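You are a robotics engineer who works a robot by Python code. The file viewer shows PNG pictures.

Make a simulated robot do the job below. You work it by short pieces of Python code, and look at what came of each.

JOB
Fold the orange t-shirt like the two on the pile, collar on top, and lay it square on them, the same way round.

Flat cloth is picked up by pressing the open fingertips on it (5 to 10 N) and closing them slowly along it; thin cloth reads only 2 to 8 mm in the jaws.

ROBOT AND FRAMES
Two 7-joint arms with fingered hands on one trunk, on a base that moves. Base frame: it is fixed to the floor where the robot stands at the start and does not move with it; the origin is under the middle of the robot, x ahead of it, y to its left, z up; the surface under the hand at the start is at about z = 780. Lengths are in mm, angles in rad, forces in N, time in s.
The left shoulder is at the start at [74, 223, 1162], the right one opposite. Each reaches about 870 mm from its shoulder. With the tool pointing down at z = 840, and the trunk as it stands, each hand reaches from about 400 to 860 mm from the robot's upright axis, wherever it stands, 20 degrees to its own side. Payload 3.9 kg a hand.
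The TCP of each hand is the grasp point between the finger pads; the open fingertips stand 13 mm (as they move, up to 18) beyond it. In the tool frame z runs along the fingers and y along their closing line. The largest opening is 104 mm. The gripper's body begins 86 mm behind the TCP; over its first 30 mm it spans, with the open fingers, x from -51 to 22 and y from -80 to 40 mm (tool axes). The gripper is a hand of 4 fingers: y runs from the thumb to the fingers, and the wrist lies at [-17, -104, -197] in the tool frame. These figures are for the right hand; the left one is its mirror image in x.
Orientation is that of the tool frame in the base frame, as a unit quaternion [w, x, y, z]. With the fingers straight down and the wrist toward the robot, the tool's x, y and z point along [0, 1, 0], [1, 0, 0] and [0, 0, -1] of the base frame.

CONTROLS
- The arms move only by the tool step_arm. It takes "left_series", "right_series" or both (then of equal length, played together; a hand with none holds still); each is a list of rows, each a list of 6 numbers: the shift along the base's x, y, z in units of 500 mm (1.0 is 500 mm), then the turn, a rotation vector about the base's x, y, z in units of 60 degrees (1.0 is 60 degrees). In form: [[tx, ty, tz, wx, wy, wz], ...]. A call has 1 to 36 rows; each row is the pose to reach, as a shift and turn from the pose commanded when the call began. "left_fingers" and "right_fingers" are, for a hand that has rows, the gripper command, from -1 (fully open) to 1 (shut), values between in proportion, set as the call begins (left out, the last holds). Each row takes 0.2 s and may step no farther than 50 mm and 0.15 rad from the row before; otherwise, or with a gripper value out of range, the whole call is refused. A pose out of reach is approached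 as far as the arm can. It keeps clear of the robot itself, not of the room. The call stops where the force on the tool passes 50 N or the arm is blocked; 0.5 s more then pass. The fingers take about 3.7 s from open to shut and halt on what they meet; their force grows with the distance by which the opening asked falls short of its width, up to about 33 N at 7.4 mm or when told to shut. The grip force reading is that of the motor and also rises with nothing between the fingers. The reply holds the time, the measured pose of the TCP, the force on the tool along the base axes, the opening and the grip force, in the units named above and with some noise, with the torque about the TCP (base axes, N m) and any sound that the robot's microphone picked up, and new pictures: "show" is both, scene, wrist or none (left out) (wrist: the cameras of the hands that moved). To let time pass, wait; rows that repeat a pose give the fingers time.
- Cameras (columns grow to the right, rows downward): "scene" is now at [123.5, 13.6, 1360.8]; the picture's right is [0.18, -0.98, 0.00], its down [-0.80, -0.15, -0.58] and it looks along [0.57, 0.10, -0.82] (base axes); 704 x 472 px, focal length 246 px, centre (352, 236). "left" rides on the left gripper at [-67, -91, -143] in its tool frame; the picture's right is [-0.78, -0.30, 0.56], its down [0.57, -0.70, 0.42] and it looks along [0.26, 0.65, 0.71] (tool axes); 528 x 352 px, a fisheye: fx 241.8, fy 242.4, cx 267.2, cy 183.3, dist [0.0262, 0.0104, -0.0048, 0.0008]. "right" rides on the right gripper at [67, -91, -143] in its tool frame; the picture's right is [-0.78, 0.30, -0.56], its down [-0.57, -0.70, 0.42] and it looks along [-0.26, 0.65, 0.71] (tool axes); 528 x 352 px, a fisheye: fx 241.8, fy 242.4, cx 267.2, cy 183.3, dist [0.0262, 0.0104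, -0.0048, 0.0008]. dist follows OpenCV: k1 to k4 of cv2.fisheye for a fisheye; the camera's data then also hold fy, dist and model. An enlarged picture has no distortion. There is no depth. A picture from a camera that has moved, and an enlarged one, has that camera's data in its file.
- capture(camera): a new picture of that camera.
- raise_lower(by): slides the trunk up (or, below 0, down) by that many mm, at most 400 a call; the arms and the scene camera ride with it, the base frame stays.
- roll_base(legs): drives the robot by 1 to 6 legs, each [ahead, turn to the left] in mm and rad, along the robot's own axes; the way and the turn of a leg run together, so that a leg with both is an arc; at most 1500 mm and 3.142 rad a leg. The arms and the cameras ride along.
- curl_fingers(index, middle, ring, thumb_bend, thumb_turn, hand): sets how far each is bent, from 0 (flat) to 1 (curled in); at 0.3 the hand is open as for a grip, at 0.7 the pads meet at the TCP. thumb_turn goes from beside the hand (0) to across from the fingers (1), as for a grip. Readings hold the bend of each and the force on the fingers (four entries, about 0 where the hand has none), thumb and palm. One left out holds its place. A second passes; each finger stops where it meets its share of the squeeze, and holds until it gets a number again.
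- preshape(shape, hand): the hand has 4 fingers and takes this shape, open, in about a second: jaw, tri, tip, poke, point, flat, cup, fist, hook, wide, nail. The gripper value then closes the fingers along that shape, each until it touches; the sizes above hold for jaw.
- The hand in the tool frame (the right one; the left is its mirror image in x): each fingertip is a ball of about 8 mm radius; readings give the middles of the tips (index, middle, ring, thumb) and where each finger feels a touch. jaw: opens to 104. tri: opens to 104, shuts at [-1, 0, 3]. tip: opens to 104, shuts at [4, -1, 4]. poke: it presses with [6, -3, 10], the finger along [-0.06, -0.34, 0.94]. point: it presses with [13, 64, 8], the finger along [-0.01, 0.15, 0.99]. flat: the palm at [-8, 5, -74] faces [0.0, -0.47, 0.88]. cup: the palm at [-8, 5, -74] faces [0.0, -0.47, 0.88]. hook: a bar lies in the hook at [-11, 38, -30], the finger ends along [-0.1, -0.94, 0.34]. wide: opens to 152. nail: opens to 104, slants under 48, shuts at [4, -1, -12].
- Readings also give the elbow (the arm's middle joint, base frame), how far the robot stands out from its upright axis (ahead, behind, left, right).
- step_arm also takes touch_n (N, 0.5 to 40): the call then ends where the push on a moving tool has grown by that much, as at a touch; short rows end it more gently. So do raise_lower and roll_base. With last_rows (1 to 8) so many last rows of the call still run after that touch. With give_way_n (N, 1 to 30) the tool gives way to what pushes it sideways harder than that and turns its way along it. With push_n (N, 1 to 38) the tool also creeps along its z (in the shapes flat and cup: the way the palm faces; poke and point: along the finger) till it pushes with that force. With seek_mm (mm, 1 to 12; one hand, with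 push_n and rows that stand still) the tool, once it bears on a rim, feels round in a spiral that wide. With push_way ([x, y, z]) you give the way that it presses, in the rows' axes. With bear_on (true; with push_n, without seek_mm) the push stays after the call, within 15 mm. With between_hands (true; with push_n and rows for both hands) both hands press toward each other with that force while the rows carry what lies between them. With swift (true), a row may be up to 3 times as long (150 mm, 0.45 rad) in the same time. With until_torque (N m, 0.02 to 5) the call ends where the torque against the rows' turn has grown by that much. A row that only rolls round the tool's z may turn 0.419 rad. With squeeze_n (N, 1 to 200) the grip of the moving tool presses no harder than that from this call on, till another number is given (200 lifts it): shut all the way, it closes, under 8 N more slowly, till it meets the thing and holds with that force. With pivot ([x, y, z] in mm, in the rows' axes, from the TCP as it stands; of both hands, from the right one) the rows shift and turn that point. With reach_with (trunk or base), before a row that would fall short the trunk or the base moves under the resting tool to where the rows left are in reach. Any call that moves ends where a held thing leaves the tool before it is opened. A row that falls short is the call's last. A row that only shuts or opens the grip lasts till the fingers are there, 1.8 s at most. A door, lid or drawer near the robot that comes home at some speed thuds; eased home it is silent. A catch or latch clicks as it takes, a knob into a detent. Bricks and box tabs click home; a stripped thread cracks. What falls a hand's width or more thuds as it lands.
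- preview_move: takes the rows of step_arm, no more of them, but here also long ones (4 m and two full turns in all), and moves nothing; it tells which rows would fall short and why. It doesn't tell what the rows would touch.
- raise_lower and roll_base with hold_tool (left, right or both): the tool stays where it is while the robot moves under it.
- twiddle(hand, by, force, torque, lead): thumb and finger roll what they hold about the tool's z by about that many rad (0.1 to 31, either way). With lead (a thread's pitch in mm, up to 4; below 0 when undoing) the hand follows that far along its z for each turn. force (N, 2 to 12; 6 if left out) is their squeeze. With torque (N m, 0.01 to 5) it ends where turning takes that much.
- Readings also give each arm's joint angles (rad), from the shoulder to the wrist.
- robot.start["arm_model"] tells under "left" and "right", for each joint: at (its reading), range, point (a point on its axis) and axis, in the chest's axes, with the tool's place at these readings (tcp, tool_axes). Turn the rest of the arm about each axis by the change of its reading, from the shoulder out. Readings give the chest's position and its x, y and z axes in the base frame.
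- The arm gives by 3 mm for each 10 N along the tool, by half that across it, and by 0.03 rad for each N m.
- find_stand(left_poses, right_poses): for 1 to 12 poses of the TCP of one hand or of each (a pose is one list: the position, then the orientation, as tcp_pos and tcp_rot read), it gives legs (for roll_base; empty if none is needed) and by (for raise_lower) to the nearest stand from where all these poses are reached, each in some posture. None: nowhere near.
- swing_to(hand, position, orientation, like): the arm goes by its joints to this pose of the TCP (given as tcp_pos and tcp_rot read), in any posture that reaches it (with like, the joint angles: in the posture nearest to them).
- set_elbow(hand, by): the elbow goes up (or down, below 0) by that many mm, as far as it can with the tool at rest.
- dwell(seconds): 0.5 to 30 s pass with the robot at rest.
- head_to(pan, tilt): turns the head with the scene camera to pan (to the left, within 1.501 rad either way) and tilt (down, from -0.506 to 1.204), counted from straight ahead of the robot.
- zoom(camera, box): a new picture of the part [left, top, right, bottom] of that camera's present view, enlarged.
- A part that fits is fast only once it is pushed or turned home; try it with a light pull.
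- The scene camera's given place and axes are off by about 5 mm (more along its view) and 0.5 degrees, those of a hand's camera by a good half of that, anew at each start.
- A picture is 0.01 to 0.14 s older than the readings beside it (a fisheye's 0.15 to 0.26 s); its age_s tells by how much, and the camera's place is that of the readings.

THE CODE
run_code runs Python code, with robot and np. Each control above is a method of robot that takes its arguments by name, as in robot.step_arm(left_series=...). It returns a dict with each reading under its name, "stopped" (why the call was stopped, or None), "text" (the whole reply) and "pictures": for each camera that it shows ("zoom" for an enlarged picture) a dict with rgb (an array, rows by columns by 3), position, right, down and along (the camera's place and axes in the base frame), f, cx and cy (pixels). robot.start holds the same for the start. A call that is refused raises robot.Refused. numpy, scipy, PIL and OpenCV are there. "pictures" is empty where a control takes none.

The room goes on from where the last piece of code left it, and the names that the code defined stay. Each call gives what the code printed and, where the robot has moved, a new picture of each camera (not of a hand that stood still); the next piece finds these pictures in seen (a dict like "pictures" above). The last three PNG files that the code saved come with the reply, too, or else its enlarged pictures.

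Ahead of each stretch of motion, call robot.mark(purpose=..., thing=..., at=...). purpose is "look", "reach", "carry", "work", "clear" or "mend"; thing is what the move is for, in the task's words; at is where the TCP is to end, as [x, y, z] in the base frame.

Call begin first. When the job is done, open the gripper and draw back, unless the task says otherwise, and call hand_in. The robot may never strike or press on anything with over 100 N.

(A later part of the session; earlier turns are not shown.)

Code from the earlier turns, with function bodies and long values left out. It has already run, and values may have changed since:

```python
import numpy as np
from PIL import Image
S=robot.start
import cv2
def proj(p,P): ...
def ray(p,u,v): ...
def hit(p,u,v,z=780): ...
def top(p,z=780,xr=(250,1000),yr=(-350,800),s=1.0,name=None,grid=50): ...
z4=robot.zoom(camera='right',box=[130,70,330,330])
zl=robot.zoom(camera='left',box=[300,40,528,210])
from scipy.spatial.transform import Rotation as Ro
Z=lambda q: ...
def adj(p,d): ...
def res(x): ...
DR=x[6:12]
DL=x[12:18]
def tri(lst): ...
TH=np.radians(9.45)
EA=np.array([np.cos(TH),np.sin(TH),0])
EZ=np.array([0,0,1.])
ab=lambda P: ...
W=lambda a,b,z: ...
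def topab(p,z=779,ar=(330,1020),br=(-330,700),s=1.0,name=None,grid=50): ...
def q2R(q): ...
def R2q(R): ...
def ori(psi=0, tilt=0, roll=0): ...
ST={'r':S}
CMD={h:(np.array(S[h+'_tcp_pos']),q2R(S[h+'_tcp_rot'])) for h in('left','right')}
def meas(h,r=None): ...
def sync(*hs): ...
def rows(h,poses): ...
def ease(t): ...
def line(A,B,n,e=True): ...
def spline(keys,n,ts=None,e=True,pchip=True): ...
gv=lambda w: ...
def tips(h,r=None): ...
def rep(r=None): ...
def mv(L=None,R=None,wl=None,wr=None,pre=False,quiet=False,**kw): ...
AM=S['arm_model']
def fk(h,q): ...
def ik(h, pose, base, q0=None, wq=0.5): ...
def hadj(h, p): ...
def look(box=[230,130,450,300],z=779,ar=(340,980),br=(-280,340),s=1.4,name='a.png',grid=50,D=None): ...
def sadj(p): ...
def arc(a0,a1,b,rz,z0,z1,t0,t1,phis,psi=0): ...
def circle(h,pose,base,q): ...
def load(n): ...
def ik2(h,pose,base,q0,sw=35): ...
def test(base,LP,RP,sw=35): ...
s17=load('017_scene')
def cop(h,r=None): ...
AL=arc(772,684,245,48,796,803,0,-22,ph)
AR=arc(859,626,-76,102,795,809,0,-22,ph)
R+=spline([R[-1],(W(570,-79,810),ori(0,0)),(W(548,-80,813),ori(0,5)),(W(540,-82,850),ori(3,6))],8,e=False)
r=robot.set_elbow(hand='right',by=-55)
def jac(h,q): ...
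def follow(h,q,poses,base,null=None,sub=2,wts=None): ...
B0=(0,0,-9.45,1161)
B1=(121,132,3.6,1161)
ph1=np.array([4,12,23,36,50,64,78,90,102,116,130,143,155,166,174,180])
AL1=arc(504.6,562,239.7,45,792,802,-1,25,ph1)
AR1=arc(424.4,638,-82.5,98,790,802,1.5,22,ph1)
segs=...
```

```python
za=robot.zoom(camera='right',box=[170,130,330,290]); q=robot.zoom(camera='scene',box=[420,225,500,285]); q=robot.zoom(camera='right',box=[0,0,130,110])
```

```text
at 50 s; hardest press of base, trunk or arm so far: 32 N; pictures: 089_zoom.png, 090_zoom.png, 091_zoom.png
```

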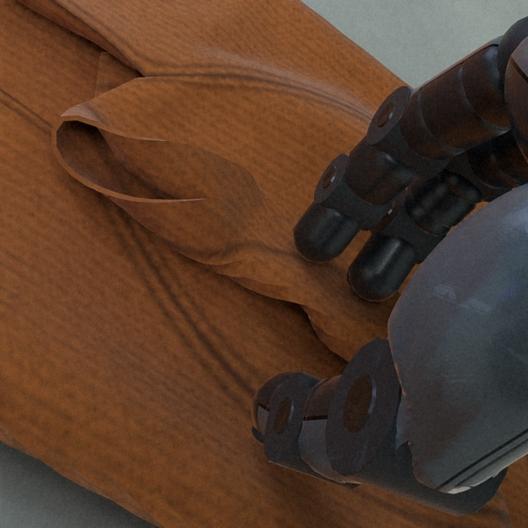

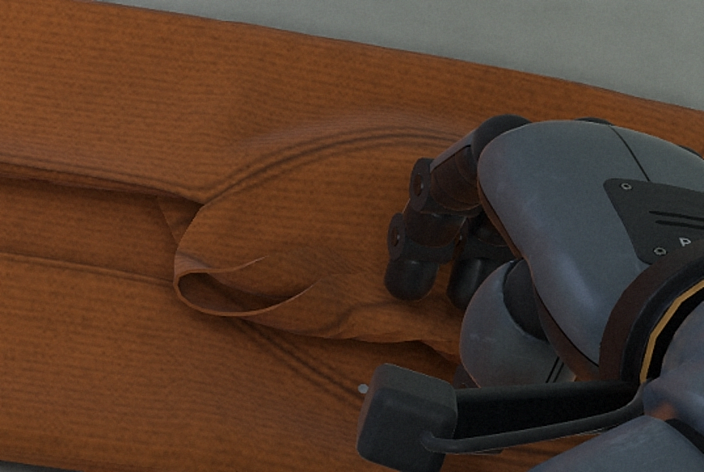

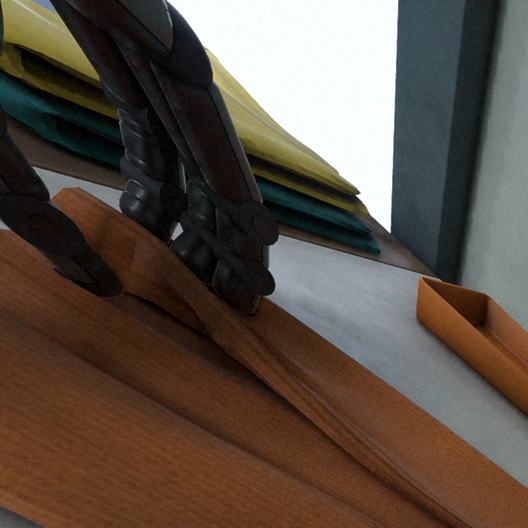

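```python
robot.mark(purpose='clear',thing='far flap of the orange t-shirt',at=[float(v) for v in W(640,-90,880)])
L=spline([CMD['left'],(W(654,245,835),ori(0,-4)),(W(640,225,885),ori(-12,0))],7)
R=spline([CMD['right'],(W(596,-76,835),ori(0,-4)),(W(640,-90,885),ori(8,0))],7)
print(follow('right',ST['r']['right_joint angles'],R,B1)[-1])
r=mv(L,R,wl=38,wr=38)
za=robot.zoom(camera='right',box=[80,130,300,350]); zb=robot.zoom(camera='left',box=[230,130,450,350])
p=look(box=[320,160,540,320],z=786)
Image.fromarray(Z(za)['rgb']).save('b.png');Image.fromarray(Z(zb)['rgb']).save('c.png')
```

```text
(array([ 0.03242934,  0.69323612, -0.20740162,  2.29039213,  0.43961704,
       -1.458471  ,  0.51618514]), array([ 254.41405954, -263.26126888,  935.75871127]), array([ 538.9475104 , -121.11423375, 1081.56195127]), np.float64(3.7003463375284685e-10))
t 51.4 stopped None base [98.7, 152.4, 0.235] chest z 1162.5
left ab [639.7 225.  885.6] err [-0.3  0.   0.6] 0.3 F [0.0, 0.0, 0.3] w 37.4 gf 0.1 ff [0.1, 0.0, 0.0, 0.0, 0.0, 0.1]
   tips [[663.6, 211.2, 882.8], [668.6, 229.6, 881.6], [672.7, 250.4, 885.8], [612.7, 231.1, 882.7]] q [0.347, 0.372, -0.614, 2.114, 0.194, -1.569, 0.578] elb [300. 448. 912.]
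right ab [640.1 -89.8 886.2] err [0.1 0.2 1.2] 0.4 F [-0.2, 0.0, -0.2] w 36.5 gf 0.0 ff [0.0, 0.0, 0.0, 0.0, 0.1, 0.1]
   tips [[665.4, -77.4, 882.4], [669.3, -96.4, 882.2], [671.6, -117.5, 885.3], [613.5, -93.9, 883.2]] q [0.031, 0.695, -0.209, 2.29, 0.436, -1.456, 0.513] elb [ 254. -263.  937.]
at 51 s; hardest press of base, trunk or arm so far: 32 N; pictures: scene, right, left, a.png, b.png, c.png
```

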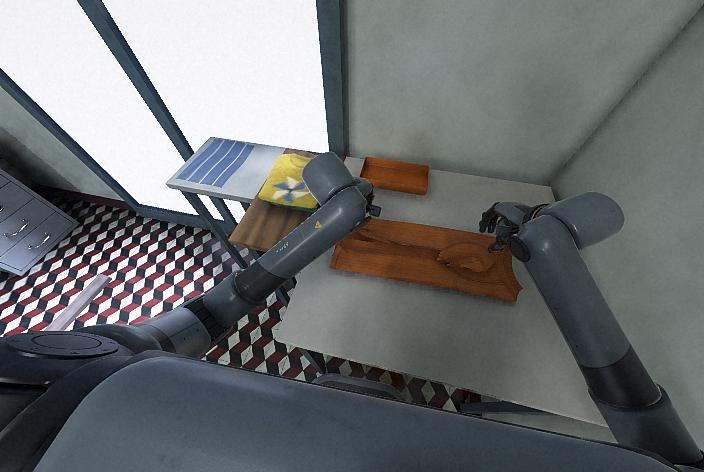

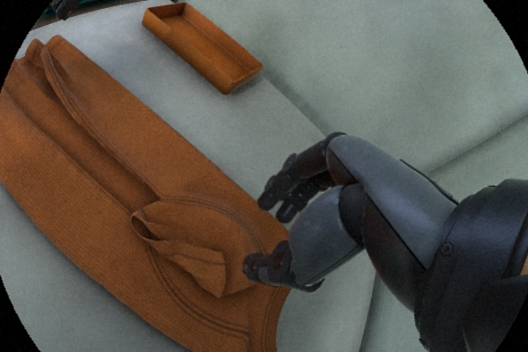

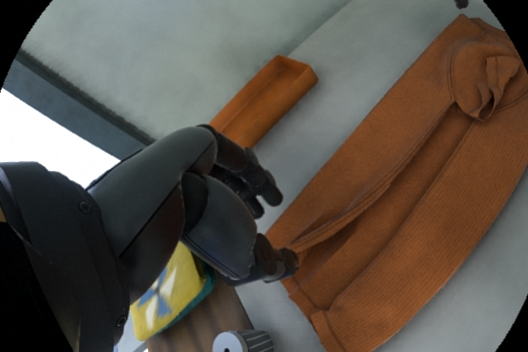

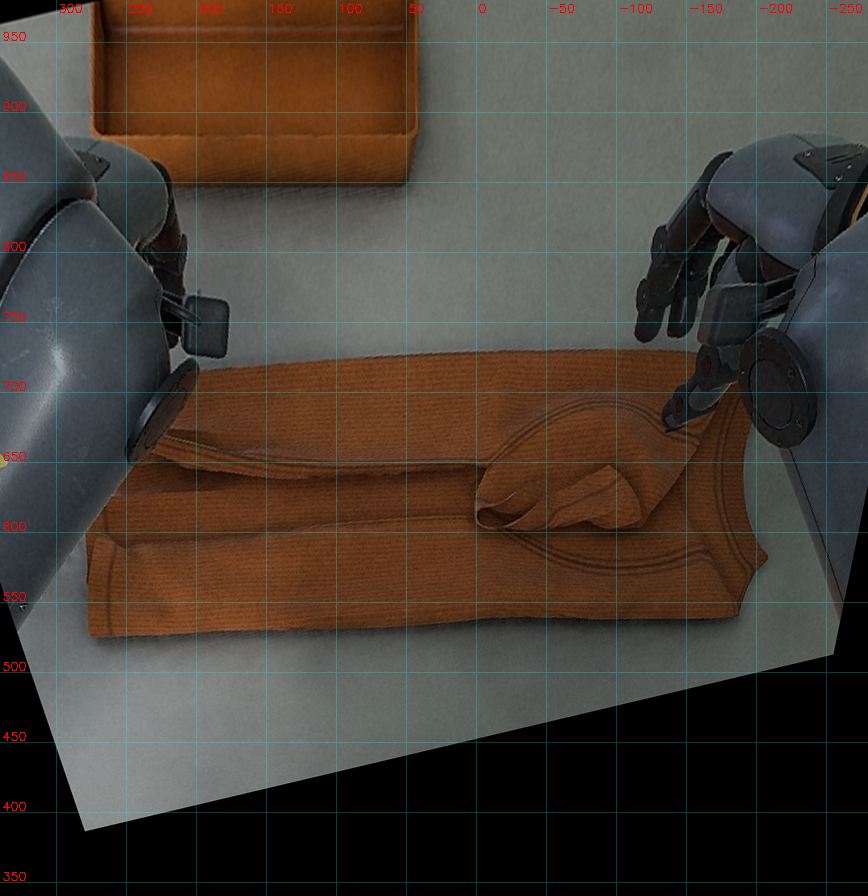

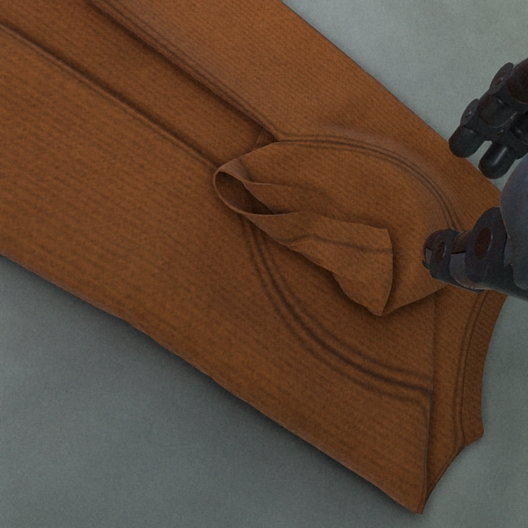

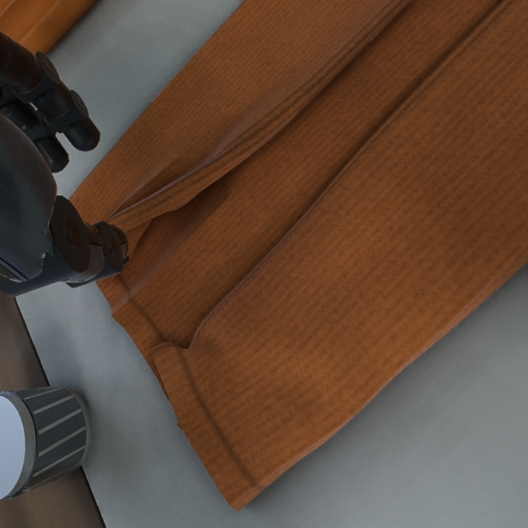

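```python
q=robot.zoom(camera='right',box=[0,15,130,135]); rz_=hadj('right',Z(q)); Image.fromarray(rz_['rgb']).save('a.png')
topab(rz_,z=788,ar=(500,760),br=(60,320),s=2.5,grid=20,name='b.png')
q=robot.zoom(camera='left',box=[230,190,350,340]); lz_=hadj('left',Z(q))
topab(lz_,z=788,ar=(500,760),br=(60,320),s=2.5,grid=20,name='c.png');
```

```text
at 51 s; hardest press of base, trunk or arm so far: 32 N; pictures: a.png, b.png, c.png
```

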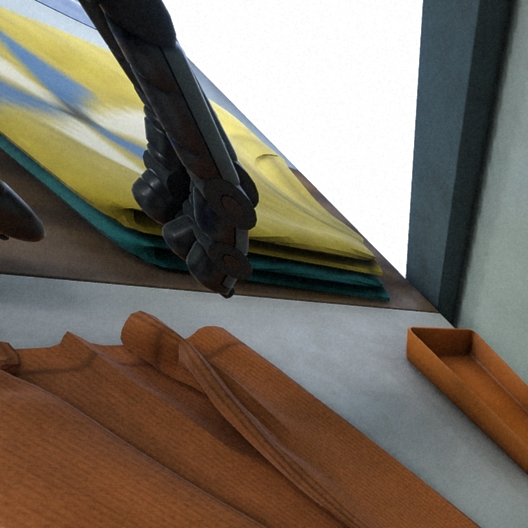

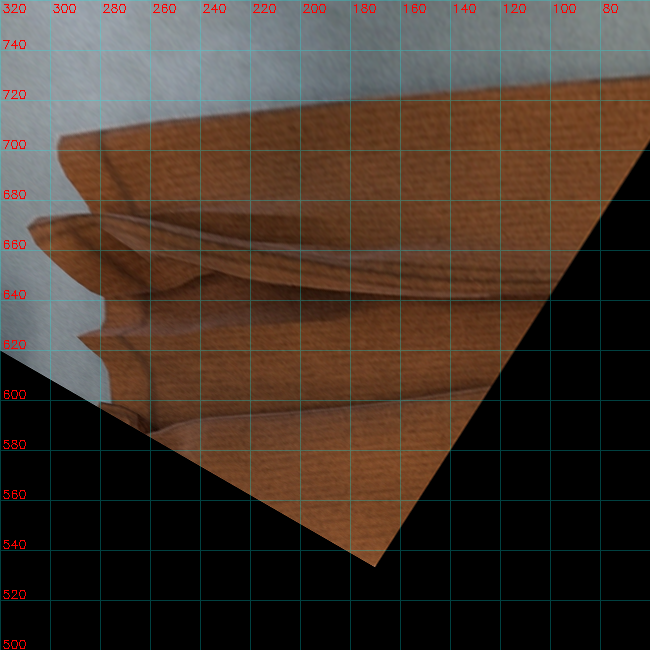

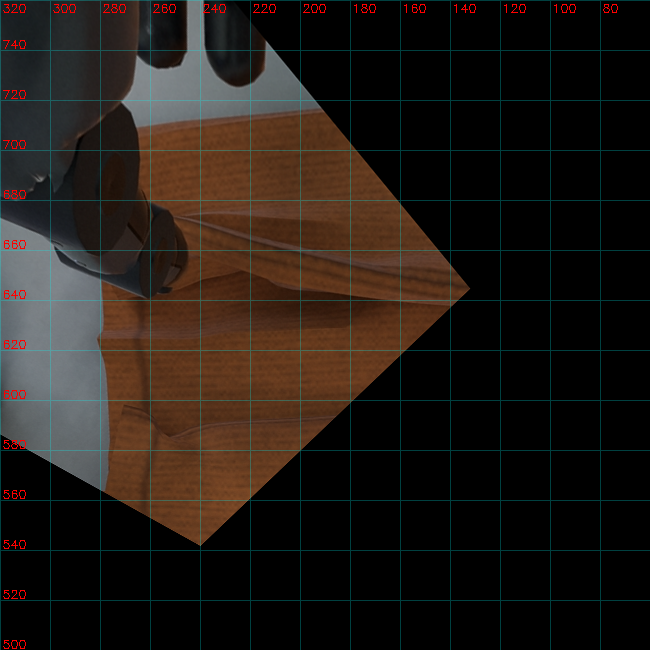

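```python
sync()
PL=(W(688,250,806),ori(0,10)); PR=(W(666,-88,812),ori(0,7))
L=spline([CMD['left'],(W(690,248,845),ori(-2,8)),PL],8); R=spline([CMD['right'],(W(668,-88,850),ori(2,6)),PR],8)
print(follow('right',ST['r']['right_joint angles'],R,B1)[-1])
robot.mark(purpose='mend',thing='curled far hem corner and sleeve tip of the orange t-shirt',at=[float(v) for v in PL[0]])
r=mv(L,R,wl=3,wr=3,quiet=True)
r=mv([PL]*5,[PR]*5,push_n=3)
print(r['left_bend'],r['right_bend'],cop('left'),cop('right'))
za=robot.zoom(camera='right',box=[150,140,330,320]); zb=robot.zoom(camera='left',box=[210,170,370,330]); q=robot.zoom(camera='right',box=[0,15,130,135])
```

```text
(array([ 0.12202417,  0.62603569, -0.33471892,  2.03607092,  0.35287745,
       -1.43798819,  0.62425207]), array([ 278.73039626, -241.79481049,  926.3821447 ]), array([ 586.32986539, -104.74435775, 1019.81765109]), np.float64(2.3892246461689584e-11))
t 54.8 stopped None base [98.7, 152.4, 0.235] chest z 1162.5
left ab [687.8 250.3 801.2] err [-0.2  0.3 -4.8] 0.2 F [0.3, 0.1, 1.2] w 4.1 gf 0.1 ff [0.0, 0.0, 0.1, 0.1, 0.0, 0.0]
   tips [[696.0, 242.3, 795.3], [695.9, 261.6, 796.0], [698.1, 280.3, 798.5], [677.2, 249.5, 799.7]] q [0.428, 0.295, -0.592, 1.728, 0.201, -1.51, 0.677] elb [323. 426. 917.]
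right ab [665.5 -88.2 805.7] err [-0.5 -0.2 -6.3] 0.3 F [0.0, 0.3, 0.3] w 2.4 gf 0.1 ff [0.0, 0.1, 0.0, 0.0, 0.0, 0.0]
   tips [[674.1, -80.1, 800.8], [674.3, -98.5, 800.6], [675.2, -117.5, 803.8], [655.8, -88.3, 803.8]] q [0.108, 0.618, -0.337, 2.025, 0.342, -1.414, 0.618] elb [ 274. -240.  926.]
[0.7, 0.69, 0.69, 0.68, 1.0] [0.7, 0.69, 0.68, 0.69, 1.0] [-8.2  1.4] [-10.9 -65.8]
at 55 s; hardest press of base, trunk or arm so far: 32 N; pictures: scene, right, left, 101_zoom.png, 102_zoom.png, 103_zoom.png
```

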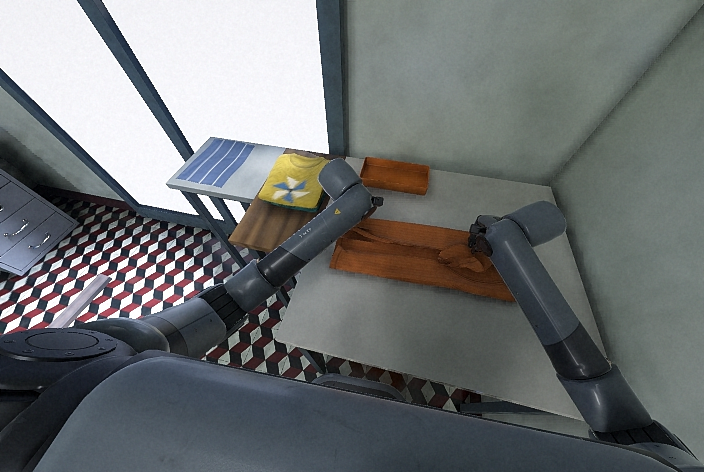

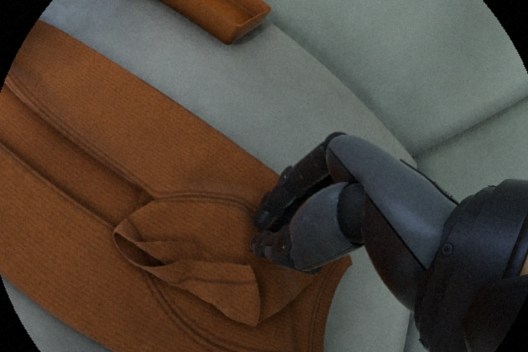

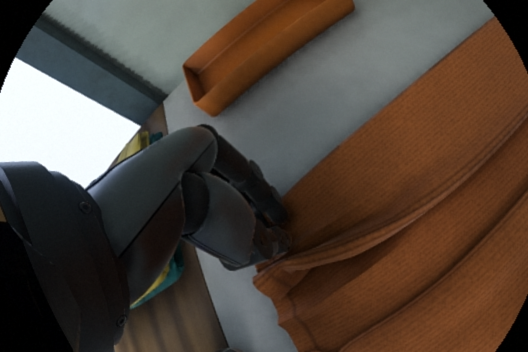

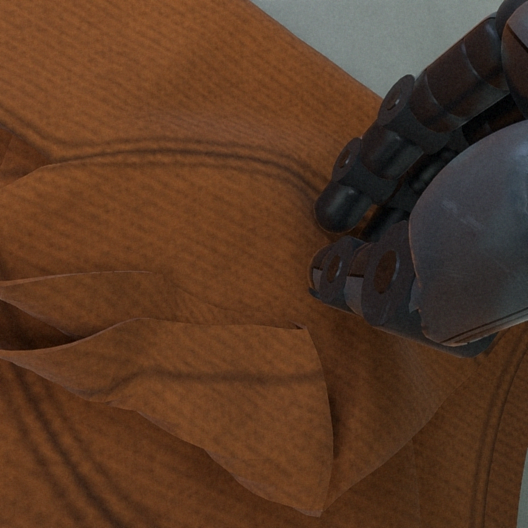

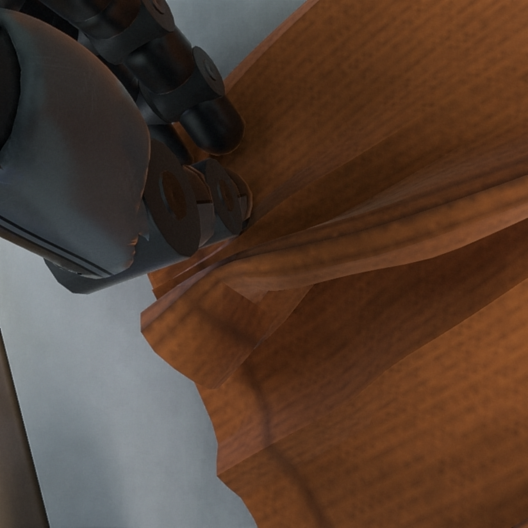

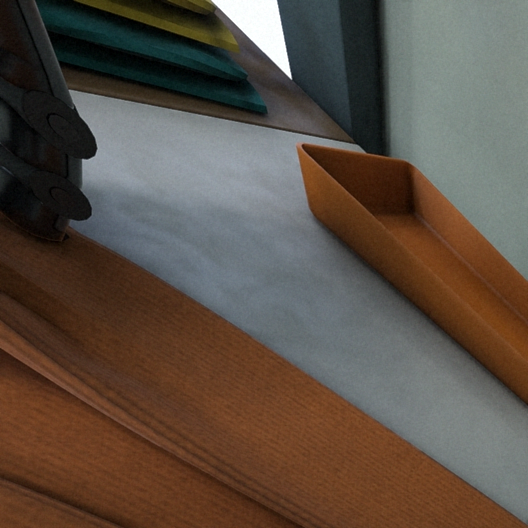

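```python
r=mv([PL]*5,[PR]*5,push_n=3.5)
r=robot.curl_fingers(thumb_bend=0.27,hand='left'); ST['r']=r
r=robot.curl_fingers(thumb_bend=0.2,hand='right'); ST['r']=r; rep(r)
za=robot.zoom(camera='right',box=[130,150,330,350]); zb=robot.zoom(camera='left',box=[210,170,390,350]); q=robot.zoom(camera='scene',box=[320,190,540,320])
```

```text
t 56.3 stopped None base [98.7, 152.4, 0.235] chest z 1162.6
left ab [687.4 250.2 799.4] err [-0.6  0.2 -6.6] 0.3 F [0.2, 0.2, 3.4] w 3.8 gf 0.0 ff [0.1, 0.0, 0.1, 0.0, 0.0, 0.1]
   tips [[694.4, 242.7, 793.9], [695.5, 261.5, 794.2], [697.7, 280.2, 796.8], [676.8, 249.4, 797.9]] q [0.422, 0.297, -0.593, 1.728, 0.197, -1.503, 0.677] elb [322. 426. 917.]
right ab [664.5 -88.1 800.4] err [ -1.5  -0.1 -11.6] 0.3 F [0.1, 0.1, 2.2] w 2.6 gf 0.1 ff [0.0, 0.0, 0.1, 0.1, 0.1, 0.0]
   tips [[673.1, -80.1, 795.5], [673.4, -98.5, 796.0], [674.1, -117.5, 798.5], [654.8, -88.2, 798.5]] q [0.101, 0.616, -0.342, 2.018, 0.333, -1.4, 0.62] elb [ 272. -240.  925.]
t 58.3 stopped None base [98.7, 152.4, 0.235] chest z 1162.5
left ab [687.3 250.2 799.5] err [-0.7  0.2 -6.5] 0.3 F [-0.1, 0.2, 4.0] w 56.6 gf 0.1 ff [0.1, 0.0, 0.1, 0.1, 0.0, 0.0]
   tips [[695.3, 243.0, 793.6], [695.4, 261.6, 794.3], [697.6, 280.3, 796.9], [628.2, 258.3, 810.6]] q [0.422, 0.297, -0.593, 1.728, 0.197, -1.503, 0.677] elb [322. 426. 917.]
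right ab [664.3 -88.2 800.4] err [ -1.7  -0.2 -11.6] 0.3 F [0.2, 0.3, 2.0] w 60.7 gf 0.1 ff [0.0, 0.0, 0.0, 0.1, 0.2, 0.0]
   tips [[673.0, -80.1, 795.5], [672.6, -99.2, 795.3], [674.0, -117.6, 798.5], [600.4, -98.1, 809.7]] q [0.101, 0.616, -0.342, 2.018, 0.333, -1.4, 0.62] elb [ 272. -240.  925.]
at 59 s; hardest press of base, trunk or arm so far: 32 N; pictures: scene, right, left, 108_zoom.png, 109_zoom.png, 110_zoom.png
```

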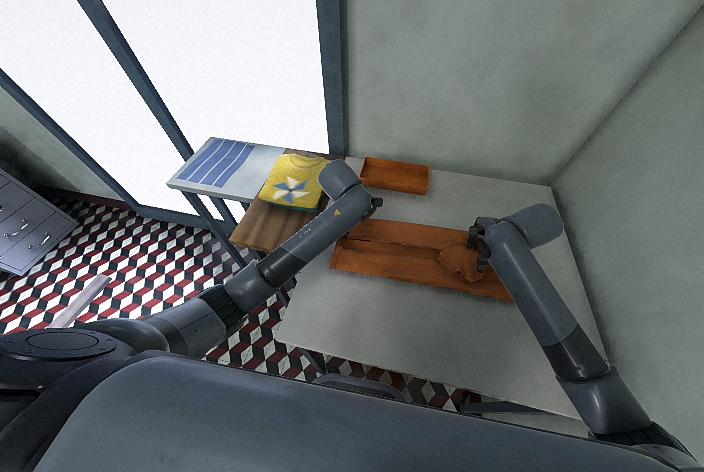

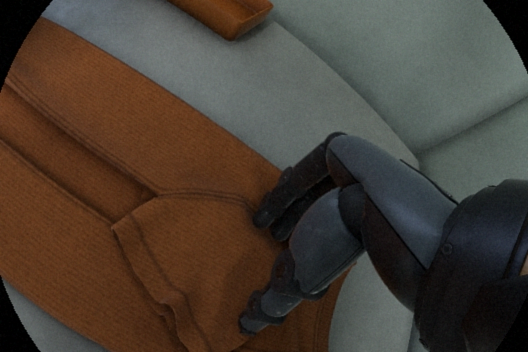

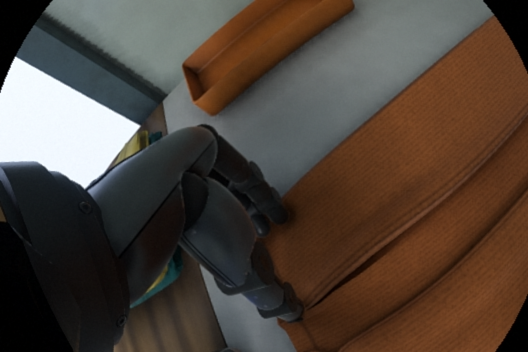

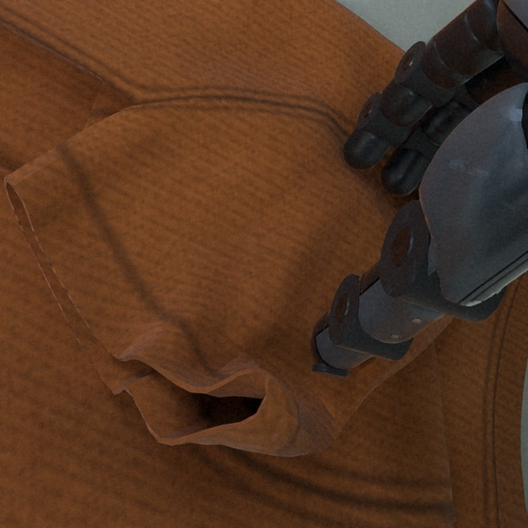

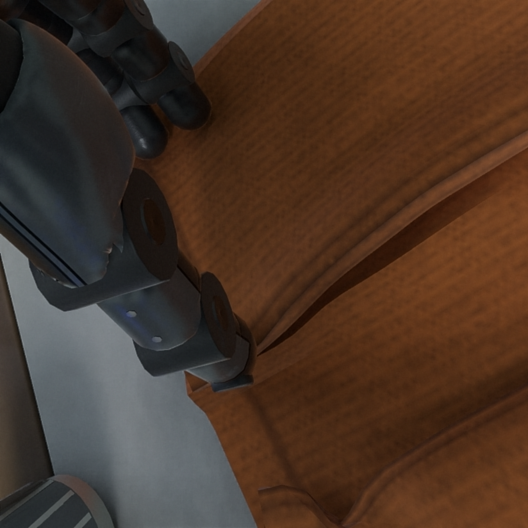

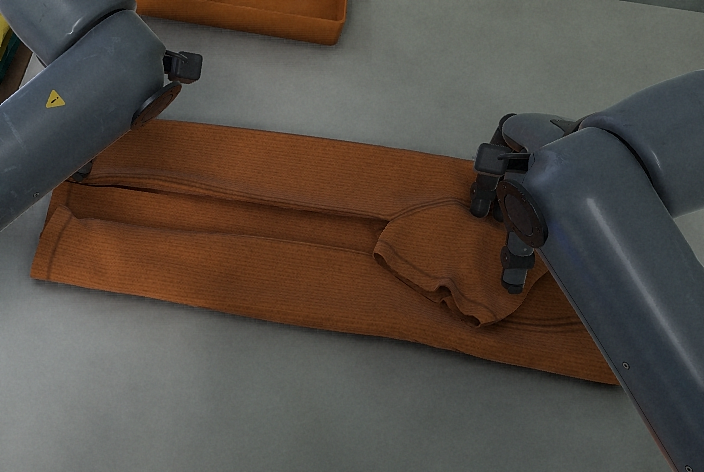

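```python
def show(h,q,ps,base,step=3):
    o=follow(h,q,ps,base)
    for i in list(range(0,len(o),step))+[len(o)-1]:
        q_,el,wr,e=o[i]; print(' ',h[0],i,np.round(ab(ps[i][0])),np.round(q_,2),'elb',np.round(el),'wr',np.round(wr),round(e,1))
    print('  min elbow b',round(min(x[1][1] for x in o)),'max err',round(max(x[3] for x in o),1),'min j2',round(min(x[0][1] for x in o),2),'min j6',round(min(x[0][5] for x in o),2))
    return o[-1][0]
def maxstep(h,ps):
    a=[CMD[h]]+ps; return round(max(np.linalg.norm(a[i+1][0]-a[i][0]) for i in range(len(ps))),1),round(max((a[i+1][1]*a[i][1].inv()).magnitude() for i in range(len(ps))),3)
cl=(W(687.4,250.2,798.5),CMD['left'][1]); cr=(W(664.5,-88.2,799.8),CMD['right'][1])
GL=(W(561,-163,830),ori(-78,0)); GR=(W(698,-166,830),ori(80,0))
L=spline([(W(702,250,799),cl[1]),(W(700,240,850),ori(-8,6)),(W(590,0,880),ori(-55,0)),(W(563,-150,852),ori(-76,0)),GL],20)
R=spline([cr,(W(668,-90,850),ori(8,5)),(W(700,-150,870),ori(55,0)),GR],20)
ql=show('left',ST['r']['left_joint angles'],L,B1); qr=show('right',ST['r']['right_joint angles'],R,B1)
def arcb(a0,a1,b0,b1,rz,z0,z1,t0,t1,p0,p1,phis):
    out=[]
    for f in np.radians(phis):
        s=(1-np.cos(f))/2; k=f/np.pi
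        out.append((W(a0+(a1-a0)*s,b0+(b1-b0)*s,z0+(z1-z0)*s+rz*np.sin(f)),Ro.from_rotvec(-EA*np.radians(t0+(t1-t0)*k))*ori(p0+(p1-p0)*k,0)))
    return out
ph=np.array([3,8,15,24,34,45,56,67,78,90,102,113,124,135,146,156,165,172,177,180])
HFL=arcb(561,553,-150,213,150,798,818,0,22,-78,-90,ph); HFR=arcb(698,694,-150,213,150,798,818,0,22,80,90,ph)
ql2=show('left',ql,HFL,B1); qr2=show('right',qr,HFR,B1)
```

```text
l 0 [702. 249. 813.] [ 0.47  0.3  -0.58  1.71  0.23 -1.5   0.64] elb [335. 425. 923.] wr [ 630.  268. 1024.] 0.0
  l 3 [698. 234. 854.] [ 0.49  0.32 -0.57  1.82  0.29 -1.52  0.53] elb [339. 432. 927.] wr [ 617.  266. 1059.] 0.0
  l 6 [669. 179. 869.] [ 0.48  0.31 -0.64  1.92  0.35 -1.49  0.41] elb [337. 427. 925.] wr [ 590.  234. 1070.] 0.0
  l 9 [619.  82. 878.] [ 0.52  0.23 -0.79  1.96  0.4  -1.47  0.32] elb [346. 399. 924.] wr [ 554.  163. 1076.] 0.0
  l 12 [587. -16. 880.] [ 0.64  0.08 -0.91  1.82  0.48 -1.4   0.22] elb [370. 351. 938.] wr [ 545.   81. 1076.] 0.0
  l 15 [ 571. -106.  868.] [ 0.78 -0.1  -0.98  1.55  0.59 -1.28  0.09] elb [389. 292. 965.] wr [ 550.   -3. 1064.] 0.0
  l 18 [ 562. -156.  844.] [ 0.87 -0.22 -1.01  1.32  0.68 -1.17 -0.03] elb [392. 255. 983.] wr [ 555.  -51. 1041.] 0.0
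  l 19 [ 561. -163.  830.] [ 0.87 -0.24 -1.03  1.26  0.69 -1.13 -0.06] elb [389. 249. 984.] wr [ 556.  -57. 1027.] 0.0
  min elbow b 249 max err 0.0 min j2 -0.24 min j6 -1.53
  r 0 [665. -88. 808.] [ 0.11  0.62 -0.33  2.04  0.35 -1.42  0.61] elb [ 275. -242.  925.] wr [ 584. -106. 1015.] 0.0
  r 3 [667. -89. 843.] [ 0.13  0.66 -0.29  2.1   0.44 -1.46  0.54] elb [ 283. -251.  934.] wr [ 584. -114. 1048.] 0.0
  r 6 [674. -97. 858.] [ 0.14  0.72 -0.22  2.1   0.6  -1.4   0.34] elb [ 285. -265.  945.] wr [ 591. -139. 1061.] 0.0
  r 9 [ 690. -124.  867.] [ 0.17  0.8  -0.12  2.    0.94 -1.31 -0.07] elb [ 293. -284.  966.] wr [ 618. -194. 1066.] 0.0
  r 12 [ 700. -148.  870.] [ 0.25  0.86 -0.06  1.83  1.25 -1.36 -0.52] elb [ 312. -293.  985.] wr [ 651. -242. 1067.] 0.0
  r 15 [ 699. -159.  857.] [ 0.31  0.87 -0.08  1.69  1.41 -1.45 -0.83] elb [ 328. -291.  993.] wr [ 675. -263. 1053.] 0.0
  r 18 [ 698. -165.  835.] [ 0.37  0.85 -0.12  1.57  1.47 -1.51 -1.05] elb [ 342. -285.  995.] wr [ 693. -271. 1031.] 0.0
  r 19 [ 698. -166.  830.] [ 0.38  0.85 -0.13  1.54  1.47 -1.52 -1.09] elb [ 345. -283.  996.] wr [ 696. -272. 1027.] 0.0
  min elbow b -293 max err 0.0 min j2 0.62 min j6 -1.52
  l 0 [ 561. -150.  806.] [ 0.82 -0.2  -1.05  1.28  0.68 -1.09 -0.09] elb [384. 262. 972.] wr [ 556.  -43. 1002.] 0.0
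  l 3 [ 561. -134.  860.] [ 0.82 -0.13 -0.98  1.46  0.72 -1.19 -0.09] elb [392. 281. 972.] wr [ 558.  -19. 1051.] 0.0
  l 6 [559. -70. 927.] [ 0.76  0.03 -0.85  1.78  0.83 -1.35 -0.12] elb [395. 331. 962.] wr [ 561.   58. 1109.] 0.0
  l 9 [557.  31. 958.] [ 0.61  0.24 -0.65  2.07  1.01 -1.46 -0.24] elb [371. 401. 943.] wr [ 563.  173. 1131.] 0.0
  l 12 [555. 133. 938.] [ 0.4   0.41 -0.43  2.2   1.23 -1.48 -0.48] elb [315. 462. 924.] wr [ 565.  286. 1100.] 0.0
  l 15 [553. 197. 878.] [ 0.21  0.48 -0.3   2.14  1.38 -1.45 -0.79] elb [259. 488. 913.] wr [ 567.  361. 1030.] 0.0
  l 18 [553. 213. 826.] [ 0.13  0.48 -0.29  2.03  1.42 -1.42 -0.99] elb [238. 486. 907.] wr [569. 382. 970.] 0.0
  l 19 [553. 213. 818.] [ 0.13  0.47 -0.29  2.01  1.43 -1.41 -1.01] elb [237. 485. 906.] wr [570. 383. 961.] 0.0
  min elbow b 262 max err 0.0 min j2 -0.2 min j6 -1.48
  r 0 [ 698. -150.  806.] [ 0.38  0.81 -0.18  1.53  1.43 -1.48 -1.1 ] elb [ 345. -275.  987.] wr [ 697. -254. 1003.] 0.0
  r 3 [ 698. -134.  860.] [ 0.42  0.85 -0.17  1.65  1.44 -1.56 -0.97] elb [ 355. -281. 1001.] wr [ 699. -230. 1062.] 0.0
  r 6 [697. -70. 927.] [ 0.57  0.83 -0.25  1.78  1.41 -1.65 -0.75] elb [ 389. -266. 1018.] wr [ 701. -151. 1135.] 0.0
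  r 9 [696.  31. 958.] [ 0.78  0.7  -0.43  1.79  1.32 -1.69 -0.54] elb [ 438. -218. 1030.] wr [ 704.  -35. 1171.] 0.0
  r 12 [695. 133. 938.] [ 0.93  0.5  -0.64  1.66  1.19 -1.65 -0.44] elb [ 470. -151. 1036.] wr [ 706.   83. 1155.] 0.0
  r 15 [694. 197. 878.] [ 1.    0.33 -0.81  1.44  1.1  -1.55 -0.44] elb [ 477.  -95. 1032.] wr [ 709.  163. 1098.] 0.0
  r 18 [694. 213. 826.] [ 1.    0.25 -0.89  1.29  1.05 -1.47 -0.49] elb [ 473.  -71. 1025.] wr [ 710.  188. 1047.] 0.0
  r 19 [694. 213. 818.] [ 1.    0.24 -0.9   1.27  1.05 -1.46 -0.5 ] elb [ 473.  -69. 1024.] wr [ 711.  190. 1039.] 0.0
  min elbow b -281 max err 0.0 min j2 0.24 min j6 -1.69
at 59 s; hardest press of base, trunk or arm so far: 32 N; pictures: none, as the robot has not moved
```

```python
c=robot.capture(camera='scene'); sc=sadj(c['pictures']['scene'])
def az(p,u,v):
    d=ab(ray(p,u,v)); return ab(p['position'])[:2],d[:2]/np.linalg.norm(d[:2])
def cross2(l):
    A=np.zeros((2,2));b=np.zeros(2)
    for o,d in l: M=np.eye(2)-np.outer(d,d);A+=M;b+=M@o
    return np.linalg.solve(A,b)
l=[az(adj(Z(zl),DL),150,150),az(adj(Z(zl),DL),168,275),az(adj(Z(z4),DR),425,137),az(adj(Z(z4),DR),520,55),az(sc,600,126),az(sadj(s17),465,75)]
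print(cross2(l))
q=robot.zoom(camera='scene',box=[440,170,600,300]); p=sadj(Z(q)); im=p['rgb'].copy()
P,Rr=meas('right'); wc=P+Rr.apply([-17,-104,-197]); axd=Rr.apply([0,-0.6,-0.8]); e1=Rr.apply([1,0,0]); e2=np.cross(axd,e1)
for t,col in((0,(255,0,0)),(60,(0,255,0)),(90,(0,0,255))):
    pts=proj(p,np.array([wc+axd*t+40*(e1*np.cos(s)+e2*np.sin(s)) for s in np.linspace(0,2*np.pi,40)])); cv2.polylines(im,[pts.astype(np.int32)],True,col,1)
Image.fromarray(im).save('a.png')
```

```text
[1063.03836234 -397.68180913]
at 59 s; hardest press of base, trunk or arm so far: 32 N; pictures: a.png
```

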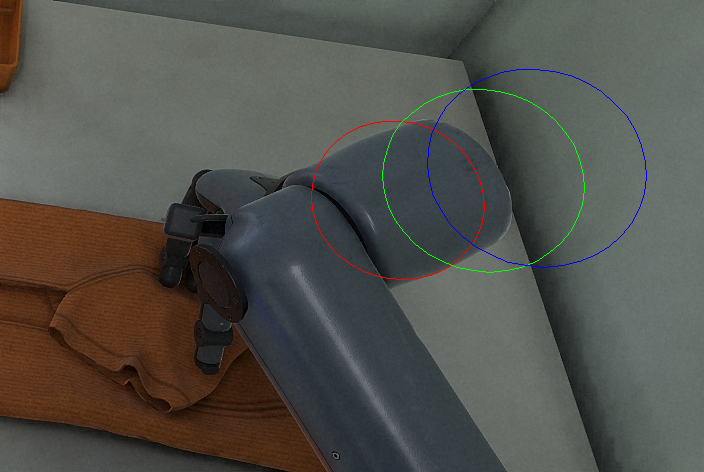

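```python
CMD['left']=cl; CMD['right']=cr
L0=line(cl,(W(702,250.5,798.5),cl[1]),4); L0+= [(W(703,250,808),cl[1]),(W(703,248,826),cl[1]),(W(701,243,845),ori(-4,8))]
R0=[cr]*4+[(W(664.5,-88,809),cr[1]),(W(665,-88,827),cr[1]),(W(667,-90,845),ori(4,6))]
r=mv(L0,R0,quiet=True); sync()
L=spline([CMD['left'],(W(680,200,868),ori(-16,4)),(W(590,0,880),ori(-55,0)),(W(563,-145,852),ori(-76,0)),GL],18)
R=spline([CMD['right'],(W(700,-145,868),ori(52,0)),GR],18)
print(maxstep('left',L),maxstep('right',R))
o=follow('right',r['right_joint angles'],R,B1); print(min(x[1][1] for x in o))
robot.mark(purpose='reach',thing='both shoulder corners of the orange t-shirt',at=[float(v) for v in W(698,-166,798)])
pv=mv(L,R,pre=True)
if 'every row is in reach' in pv['text'] and min(x[1][1] for x in o)>-300:
    r=mv(L,R,wl=38,wr=38)
    p=look(box=[320,160,560,330],z=784)
```

```text
(np.float64(36.7), 0.107) (np.float64(11.1), 0.101)
-295.1172605078778
every row is in reach
left fingertips at the last pose, as now bent (base frame): [[576.0, -81.0, 826.0], [594.0, -73.0, 826.0], [612.0, -67.0, 830.0], [565.0, -9.0, 831.0]]
right fingertips at the last pose, as now bent (base frame): [[708.0, -39.0, 826.0], [727.0, -40.0, 826.0], [746.0, -39.0, 829.0], [724.0, -116.0, 833.0]]
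t 64.1 stopped None base [98.7, 152.4, 0.235] chest z 1162.5
left ab [ 561.5 -163.5  829.7] err [ 0.5 -0.5 -0.3] 0.3 F [-0.1, 0.2, 0.3] w 37.2 gf 0.0 ff [0.0, 0.0, 0.1, 0.0, 0.0, 0.1]
   tips [[557.5, -190.0, 825.4], [577.8, -187.9, 826.1], [597.5, -183.2, 828.9], [555.8, -136.3, 826.9]] q [1.15, -0.073, -1.297, 1.307, 0.969, -0.913, 0.155] elb [ 440.  275. 1041.]
right ab [ 698.2 -165.6  830.2] err [0.2 0.4 0.2] 0.3 F [0.0, -0.2, 0.0] w 37.2 gf 0.0 ff [0.1, 0.0, 0.0, 0.0, 0.1, 0.0]
   tips [[693.4, -138.0, 825.9], [712.7, -140.3, 826.4], [734.6, -145.1, 829.5], [693.4, -193.1, 827.7]] q [0.384, 0.862, -0.148, 1.538, 1.494, -1.51, -1.094] elb [ 345. -286. 1000.]
at 64 s; hardest press of base, trunk or arm so far: 32 N; pictures: scene, right, left, a.png
```

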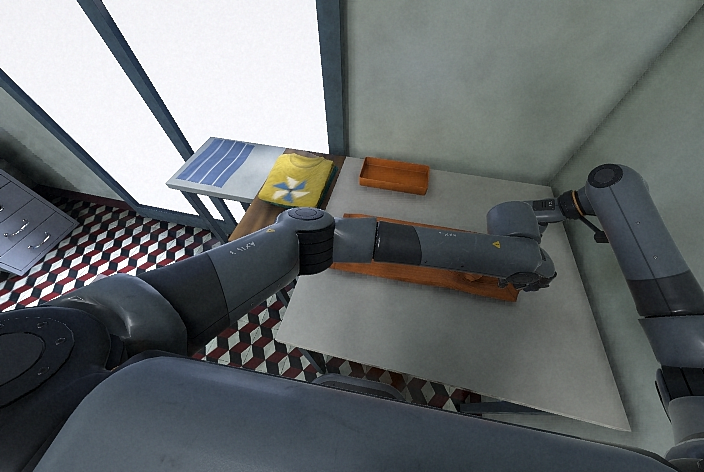

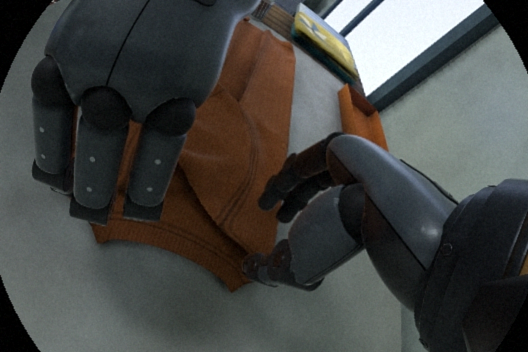

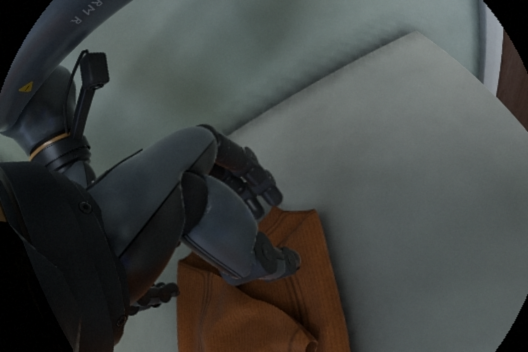

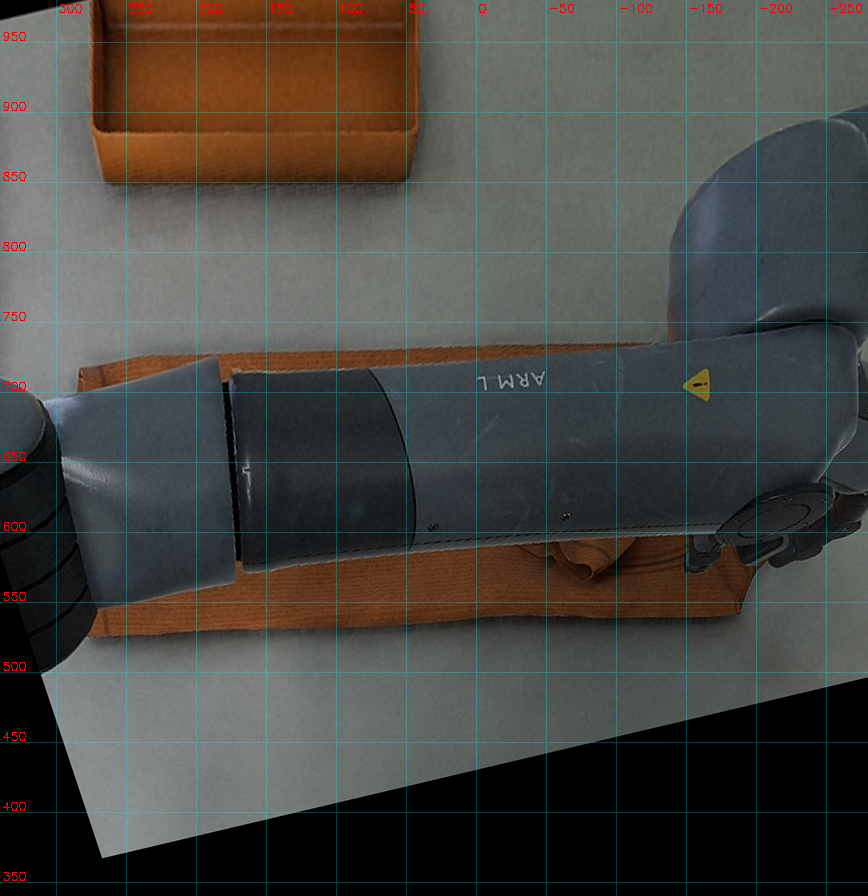

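```python
def mark_tips(name,ar,br,s):
    im=np.array(Image.open(name))
    for h,col in(('left',(0,255,0)),('right',(255,255,0))):
        for t in tips(h): cv2.circle(im,(int((br[1]-t[1])*s),int((ar[1]-t[0])*s)),int(8*s),col,1)
    Image.fromarray(im).save(name)
ar,br=(500,780),(-250,0)
topab(hadj('right',seen['right']),z=784,ar=ar,br=br,s=2.5,grid=20,name='b.png'); mark_tips('b.png',ar,br,2.5)
topab(hadj('left',seen['left']),z=784,ar=ar,br=br,s=2.5,grid=20,name='c.png'); mark_tips('c.png',ar,br,2.5)
```

```text
at 64 s; hardest press of base, trunk or arm so far: 32 N; pictures: b.png, c.png
```

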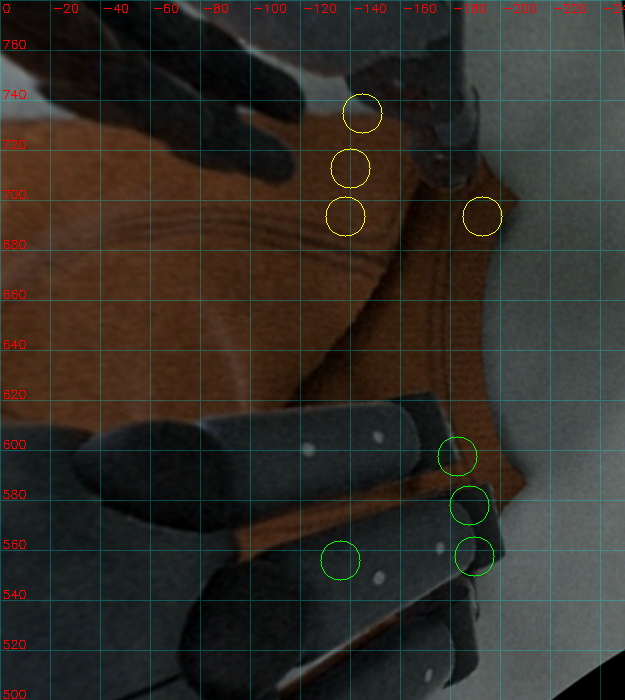

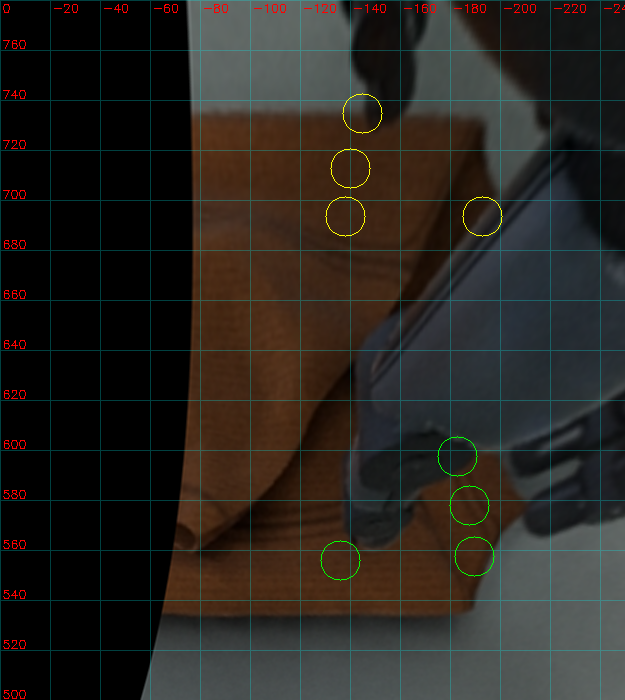

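```python
PL=(W(562,-161,801),ori(-80,3.5)); PR=(W(704,-164,801),ori(82,-2.5))
r=mv(line(CMD['left'],PL,4),line(CMD['right'],PR,4),quiet=True)
r=mv([PL]*6,[PR]*6,push_n=8); print(cop('left'),cop('right'))
```

```text
t 67.0 stopped None base [98.7, 152.4, 0.235] chest z 1161.8
left ab [ 561.5 -161.1  795.1] err [-0.5 -0.1 -5.9] 0.7 F [1.4, 0.9, 8.0] w 38.4 gf 0.2 ff [0.0, 0.1, 0.0, 0.0, 0.0, 0.1]
   tips [[556.7, -187.2, 789.5], [577.6, -184.3, 790.0], [596.9, -181.7, 793.0], [556.6, -133.6, 793.7]] q [1.243, -0.103, -1.428, 1.194, 1.121, -0.813, 0.122] elb [ 445.  261. 1059.]
right ab [ 704.6 -162.7  795.8] err [ 0.6  1.3 -5.2] 0.5 F [-0.6, 0.1, 7.6] w 36.5 gf 3.9 ff [0.1, 0.0, 0.1, 0.0, 0.0, 0.0]
   tips [[699.9, -137.1, 793.2], [719.3, -140.1, 792.0], [737.6, -144.5, 795.8], [700.5, -187.1, 793.3]] q [0.405, 0.812, -0.18, 1.419, 1.492, -1.477, -1.213] elb [ 352. -273.  991.]
[  9.9 -16.8] [1.7 2.4]
at 67 s; hardest press of base, trunk or arm so far: 32 N; pictures: scene, right, left
```

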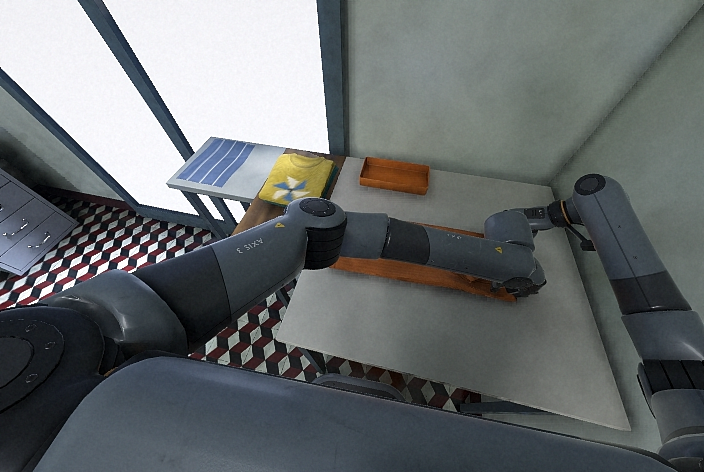

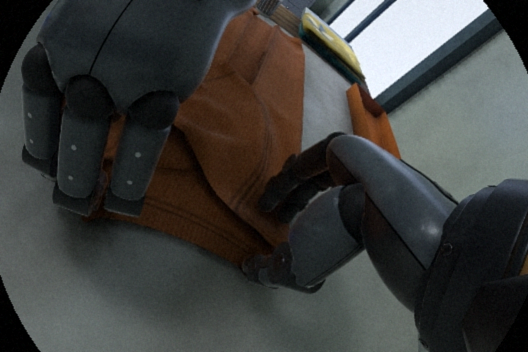

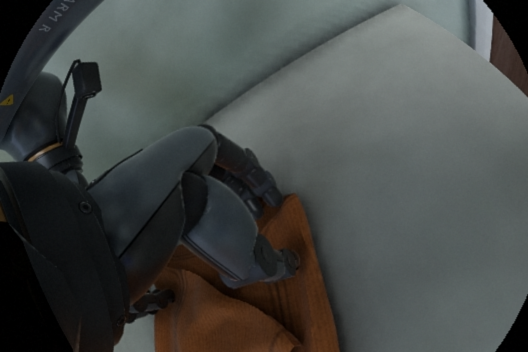

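```python
L=line(CMD['left'],(W(562,-146,801),ori(-80,1.5)),7,e=False); R=line(CMD['right'],(W(705,-147,801),ori(82,-1.5)),7,e=False)
r=mv(L+[L[-1]]*2,R+[R[-1]]*2,wl=0,wr=0,push_n=8)
print(r['left_fingertips'],r['right_fingertips'])
za=robot.zoom(camera='right',box=[60,90,320,330]); zb=robot.zoom(camera='left',box=[130,150,370,350])
```

```text
t 69.5 stopped None base [98.7, 152.4, 0.235] chest z 1161.8
left ab [ 561.1 -146.9  795.2] err [-0.9 -0.9 -5.8] 0.4 F [0.3, 0.4, 8.1] w 0.0 gf 32.8 ff [0.0, 0.0, 0.0, 0.1, 0.0, 0.1]
   tips [[554.7, -152.5, 790.9], [572.0, -148.8, 791.2], [589.9, -143.1, 794.2], [560.4, -134.7, 792.5]] q [1.21, -0.028, -1.431, 1.292, 1.08, -0.792, 0.143] elb [ 449.  283. 1053.]
right ab [ 705.  -147.2  795.8] err [-0.  -0.2 -5.2] 0.7 F [-1.2, -2.7, 8.5] w 5.0 gf 32.9 ff [0.1, 0.1, 0.0, 0.0, 0.1, 0.0]
   tips [[699.3, -134.2, 792.2], [716.7, -138.9, 793.6], [735.7, -146.7, 795.7], [703.7, -149.3, 795.4]] q [0.407, 0.796, -0.197, 1.449, 1.471, -1.463, -1.175] elb [ 354. -270.  988.]
[[-7.3, 4.5, 4.2], [10.4, 3.8, 4.0], [29.0, 1.2, 1.1], [1.4, -12.1, 3.0]] [[7.5, 12.0, 4.0], [-10.4, 9.9, 2.6], [-30.3, 5.0, 0.5], [1.0, -2.2, 0.3]]
at 70 s; hardest press of base, trunk or arm so far: 32 N; pictures: scene, right, left, 123_zoom.png, 124_zoom.png
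```

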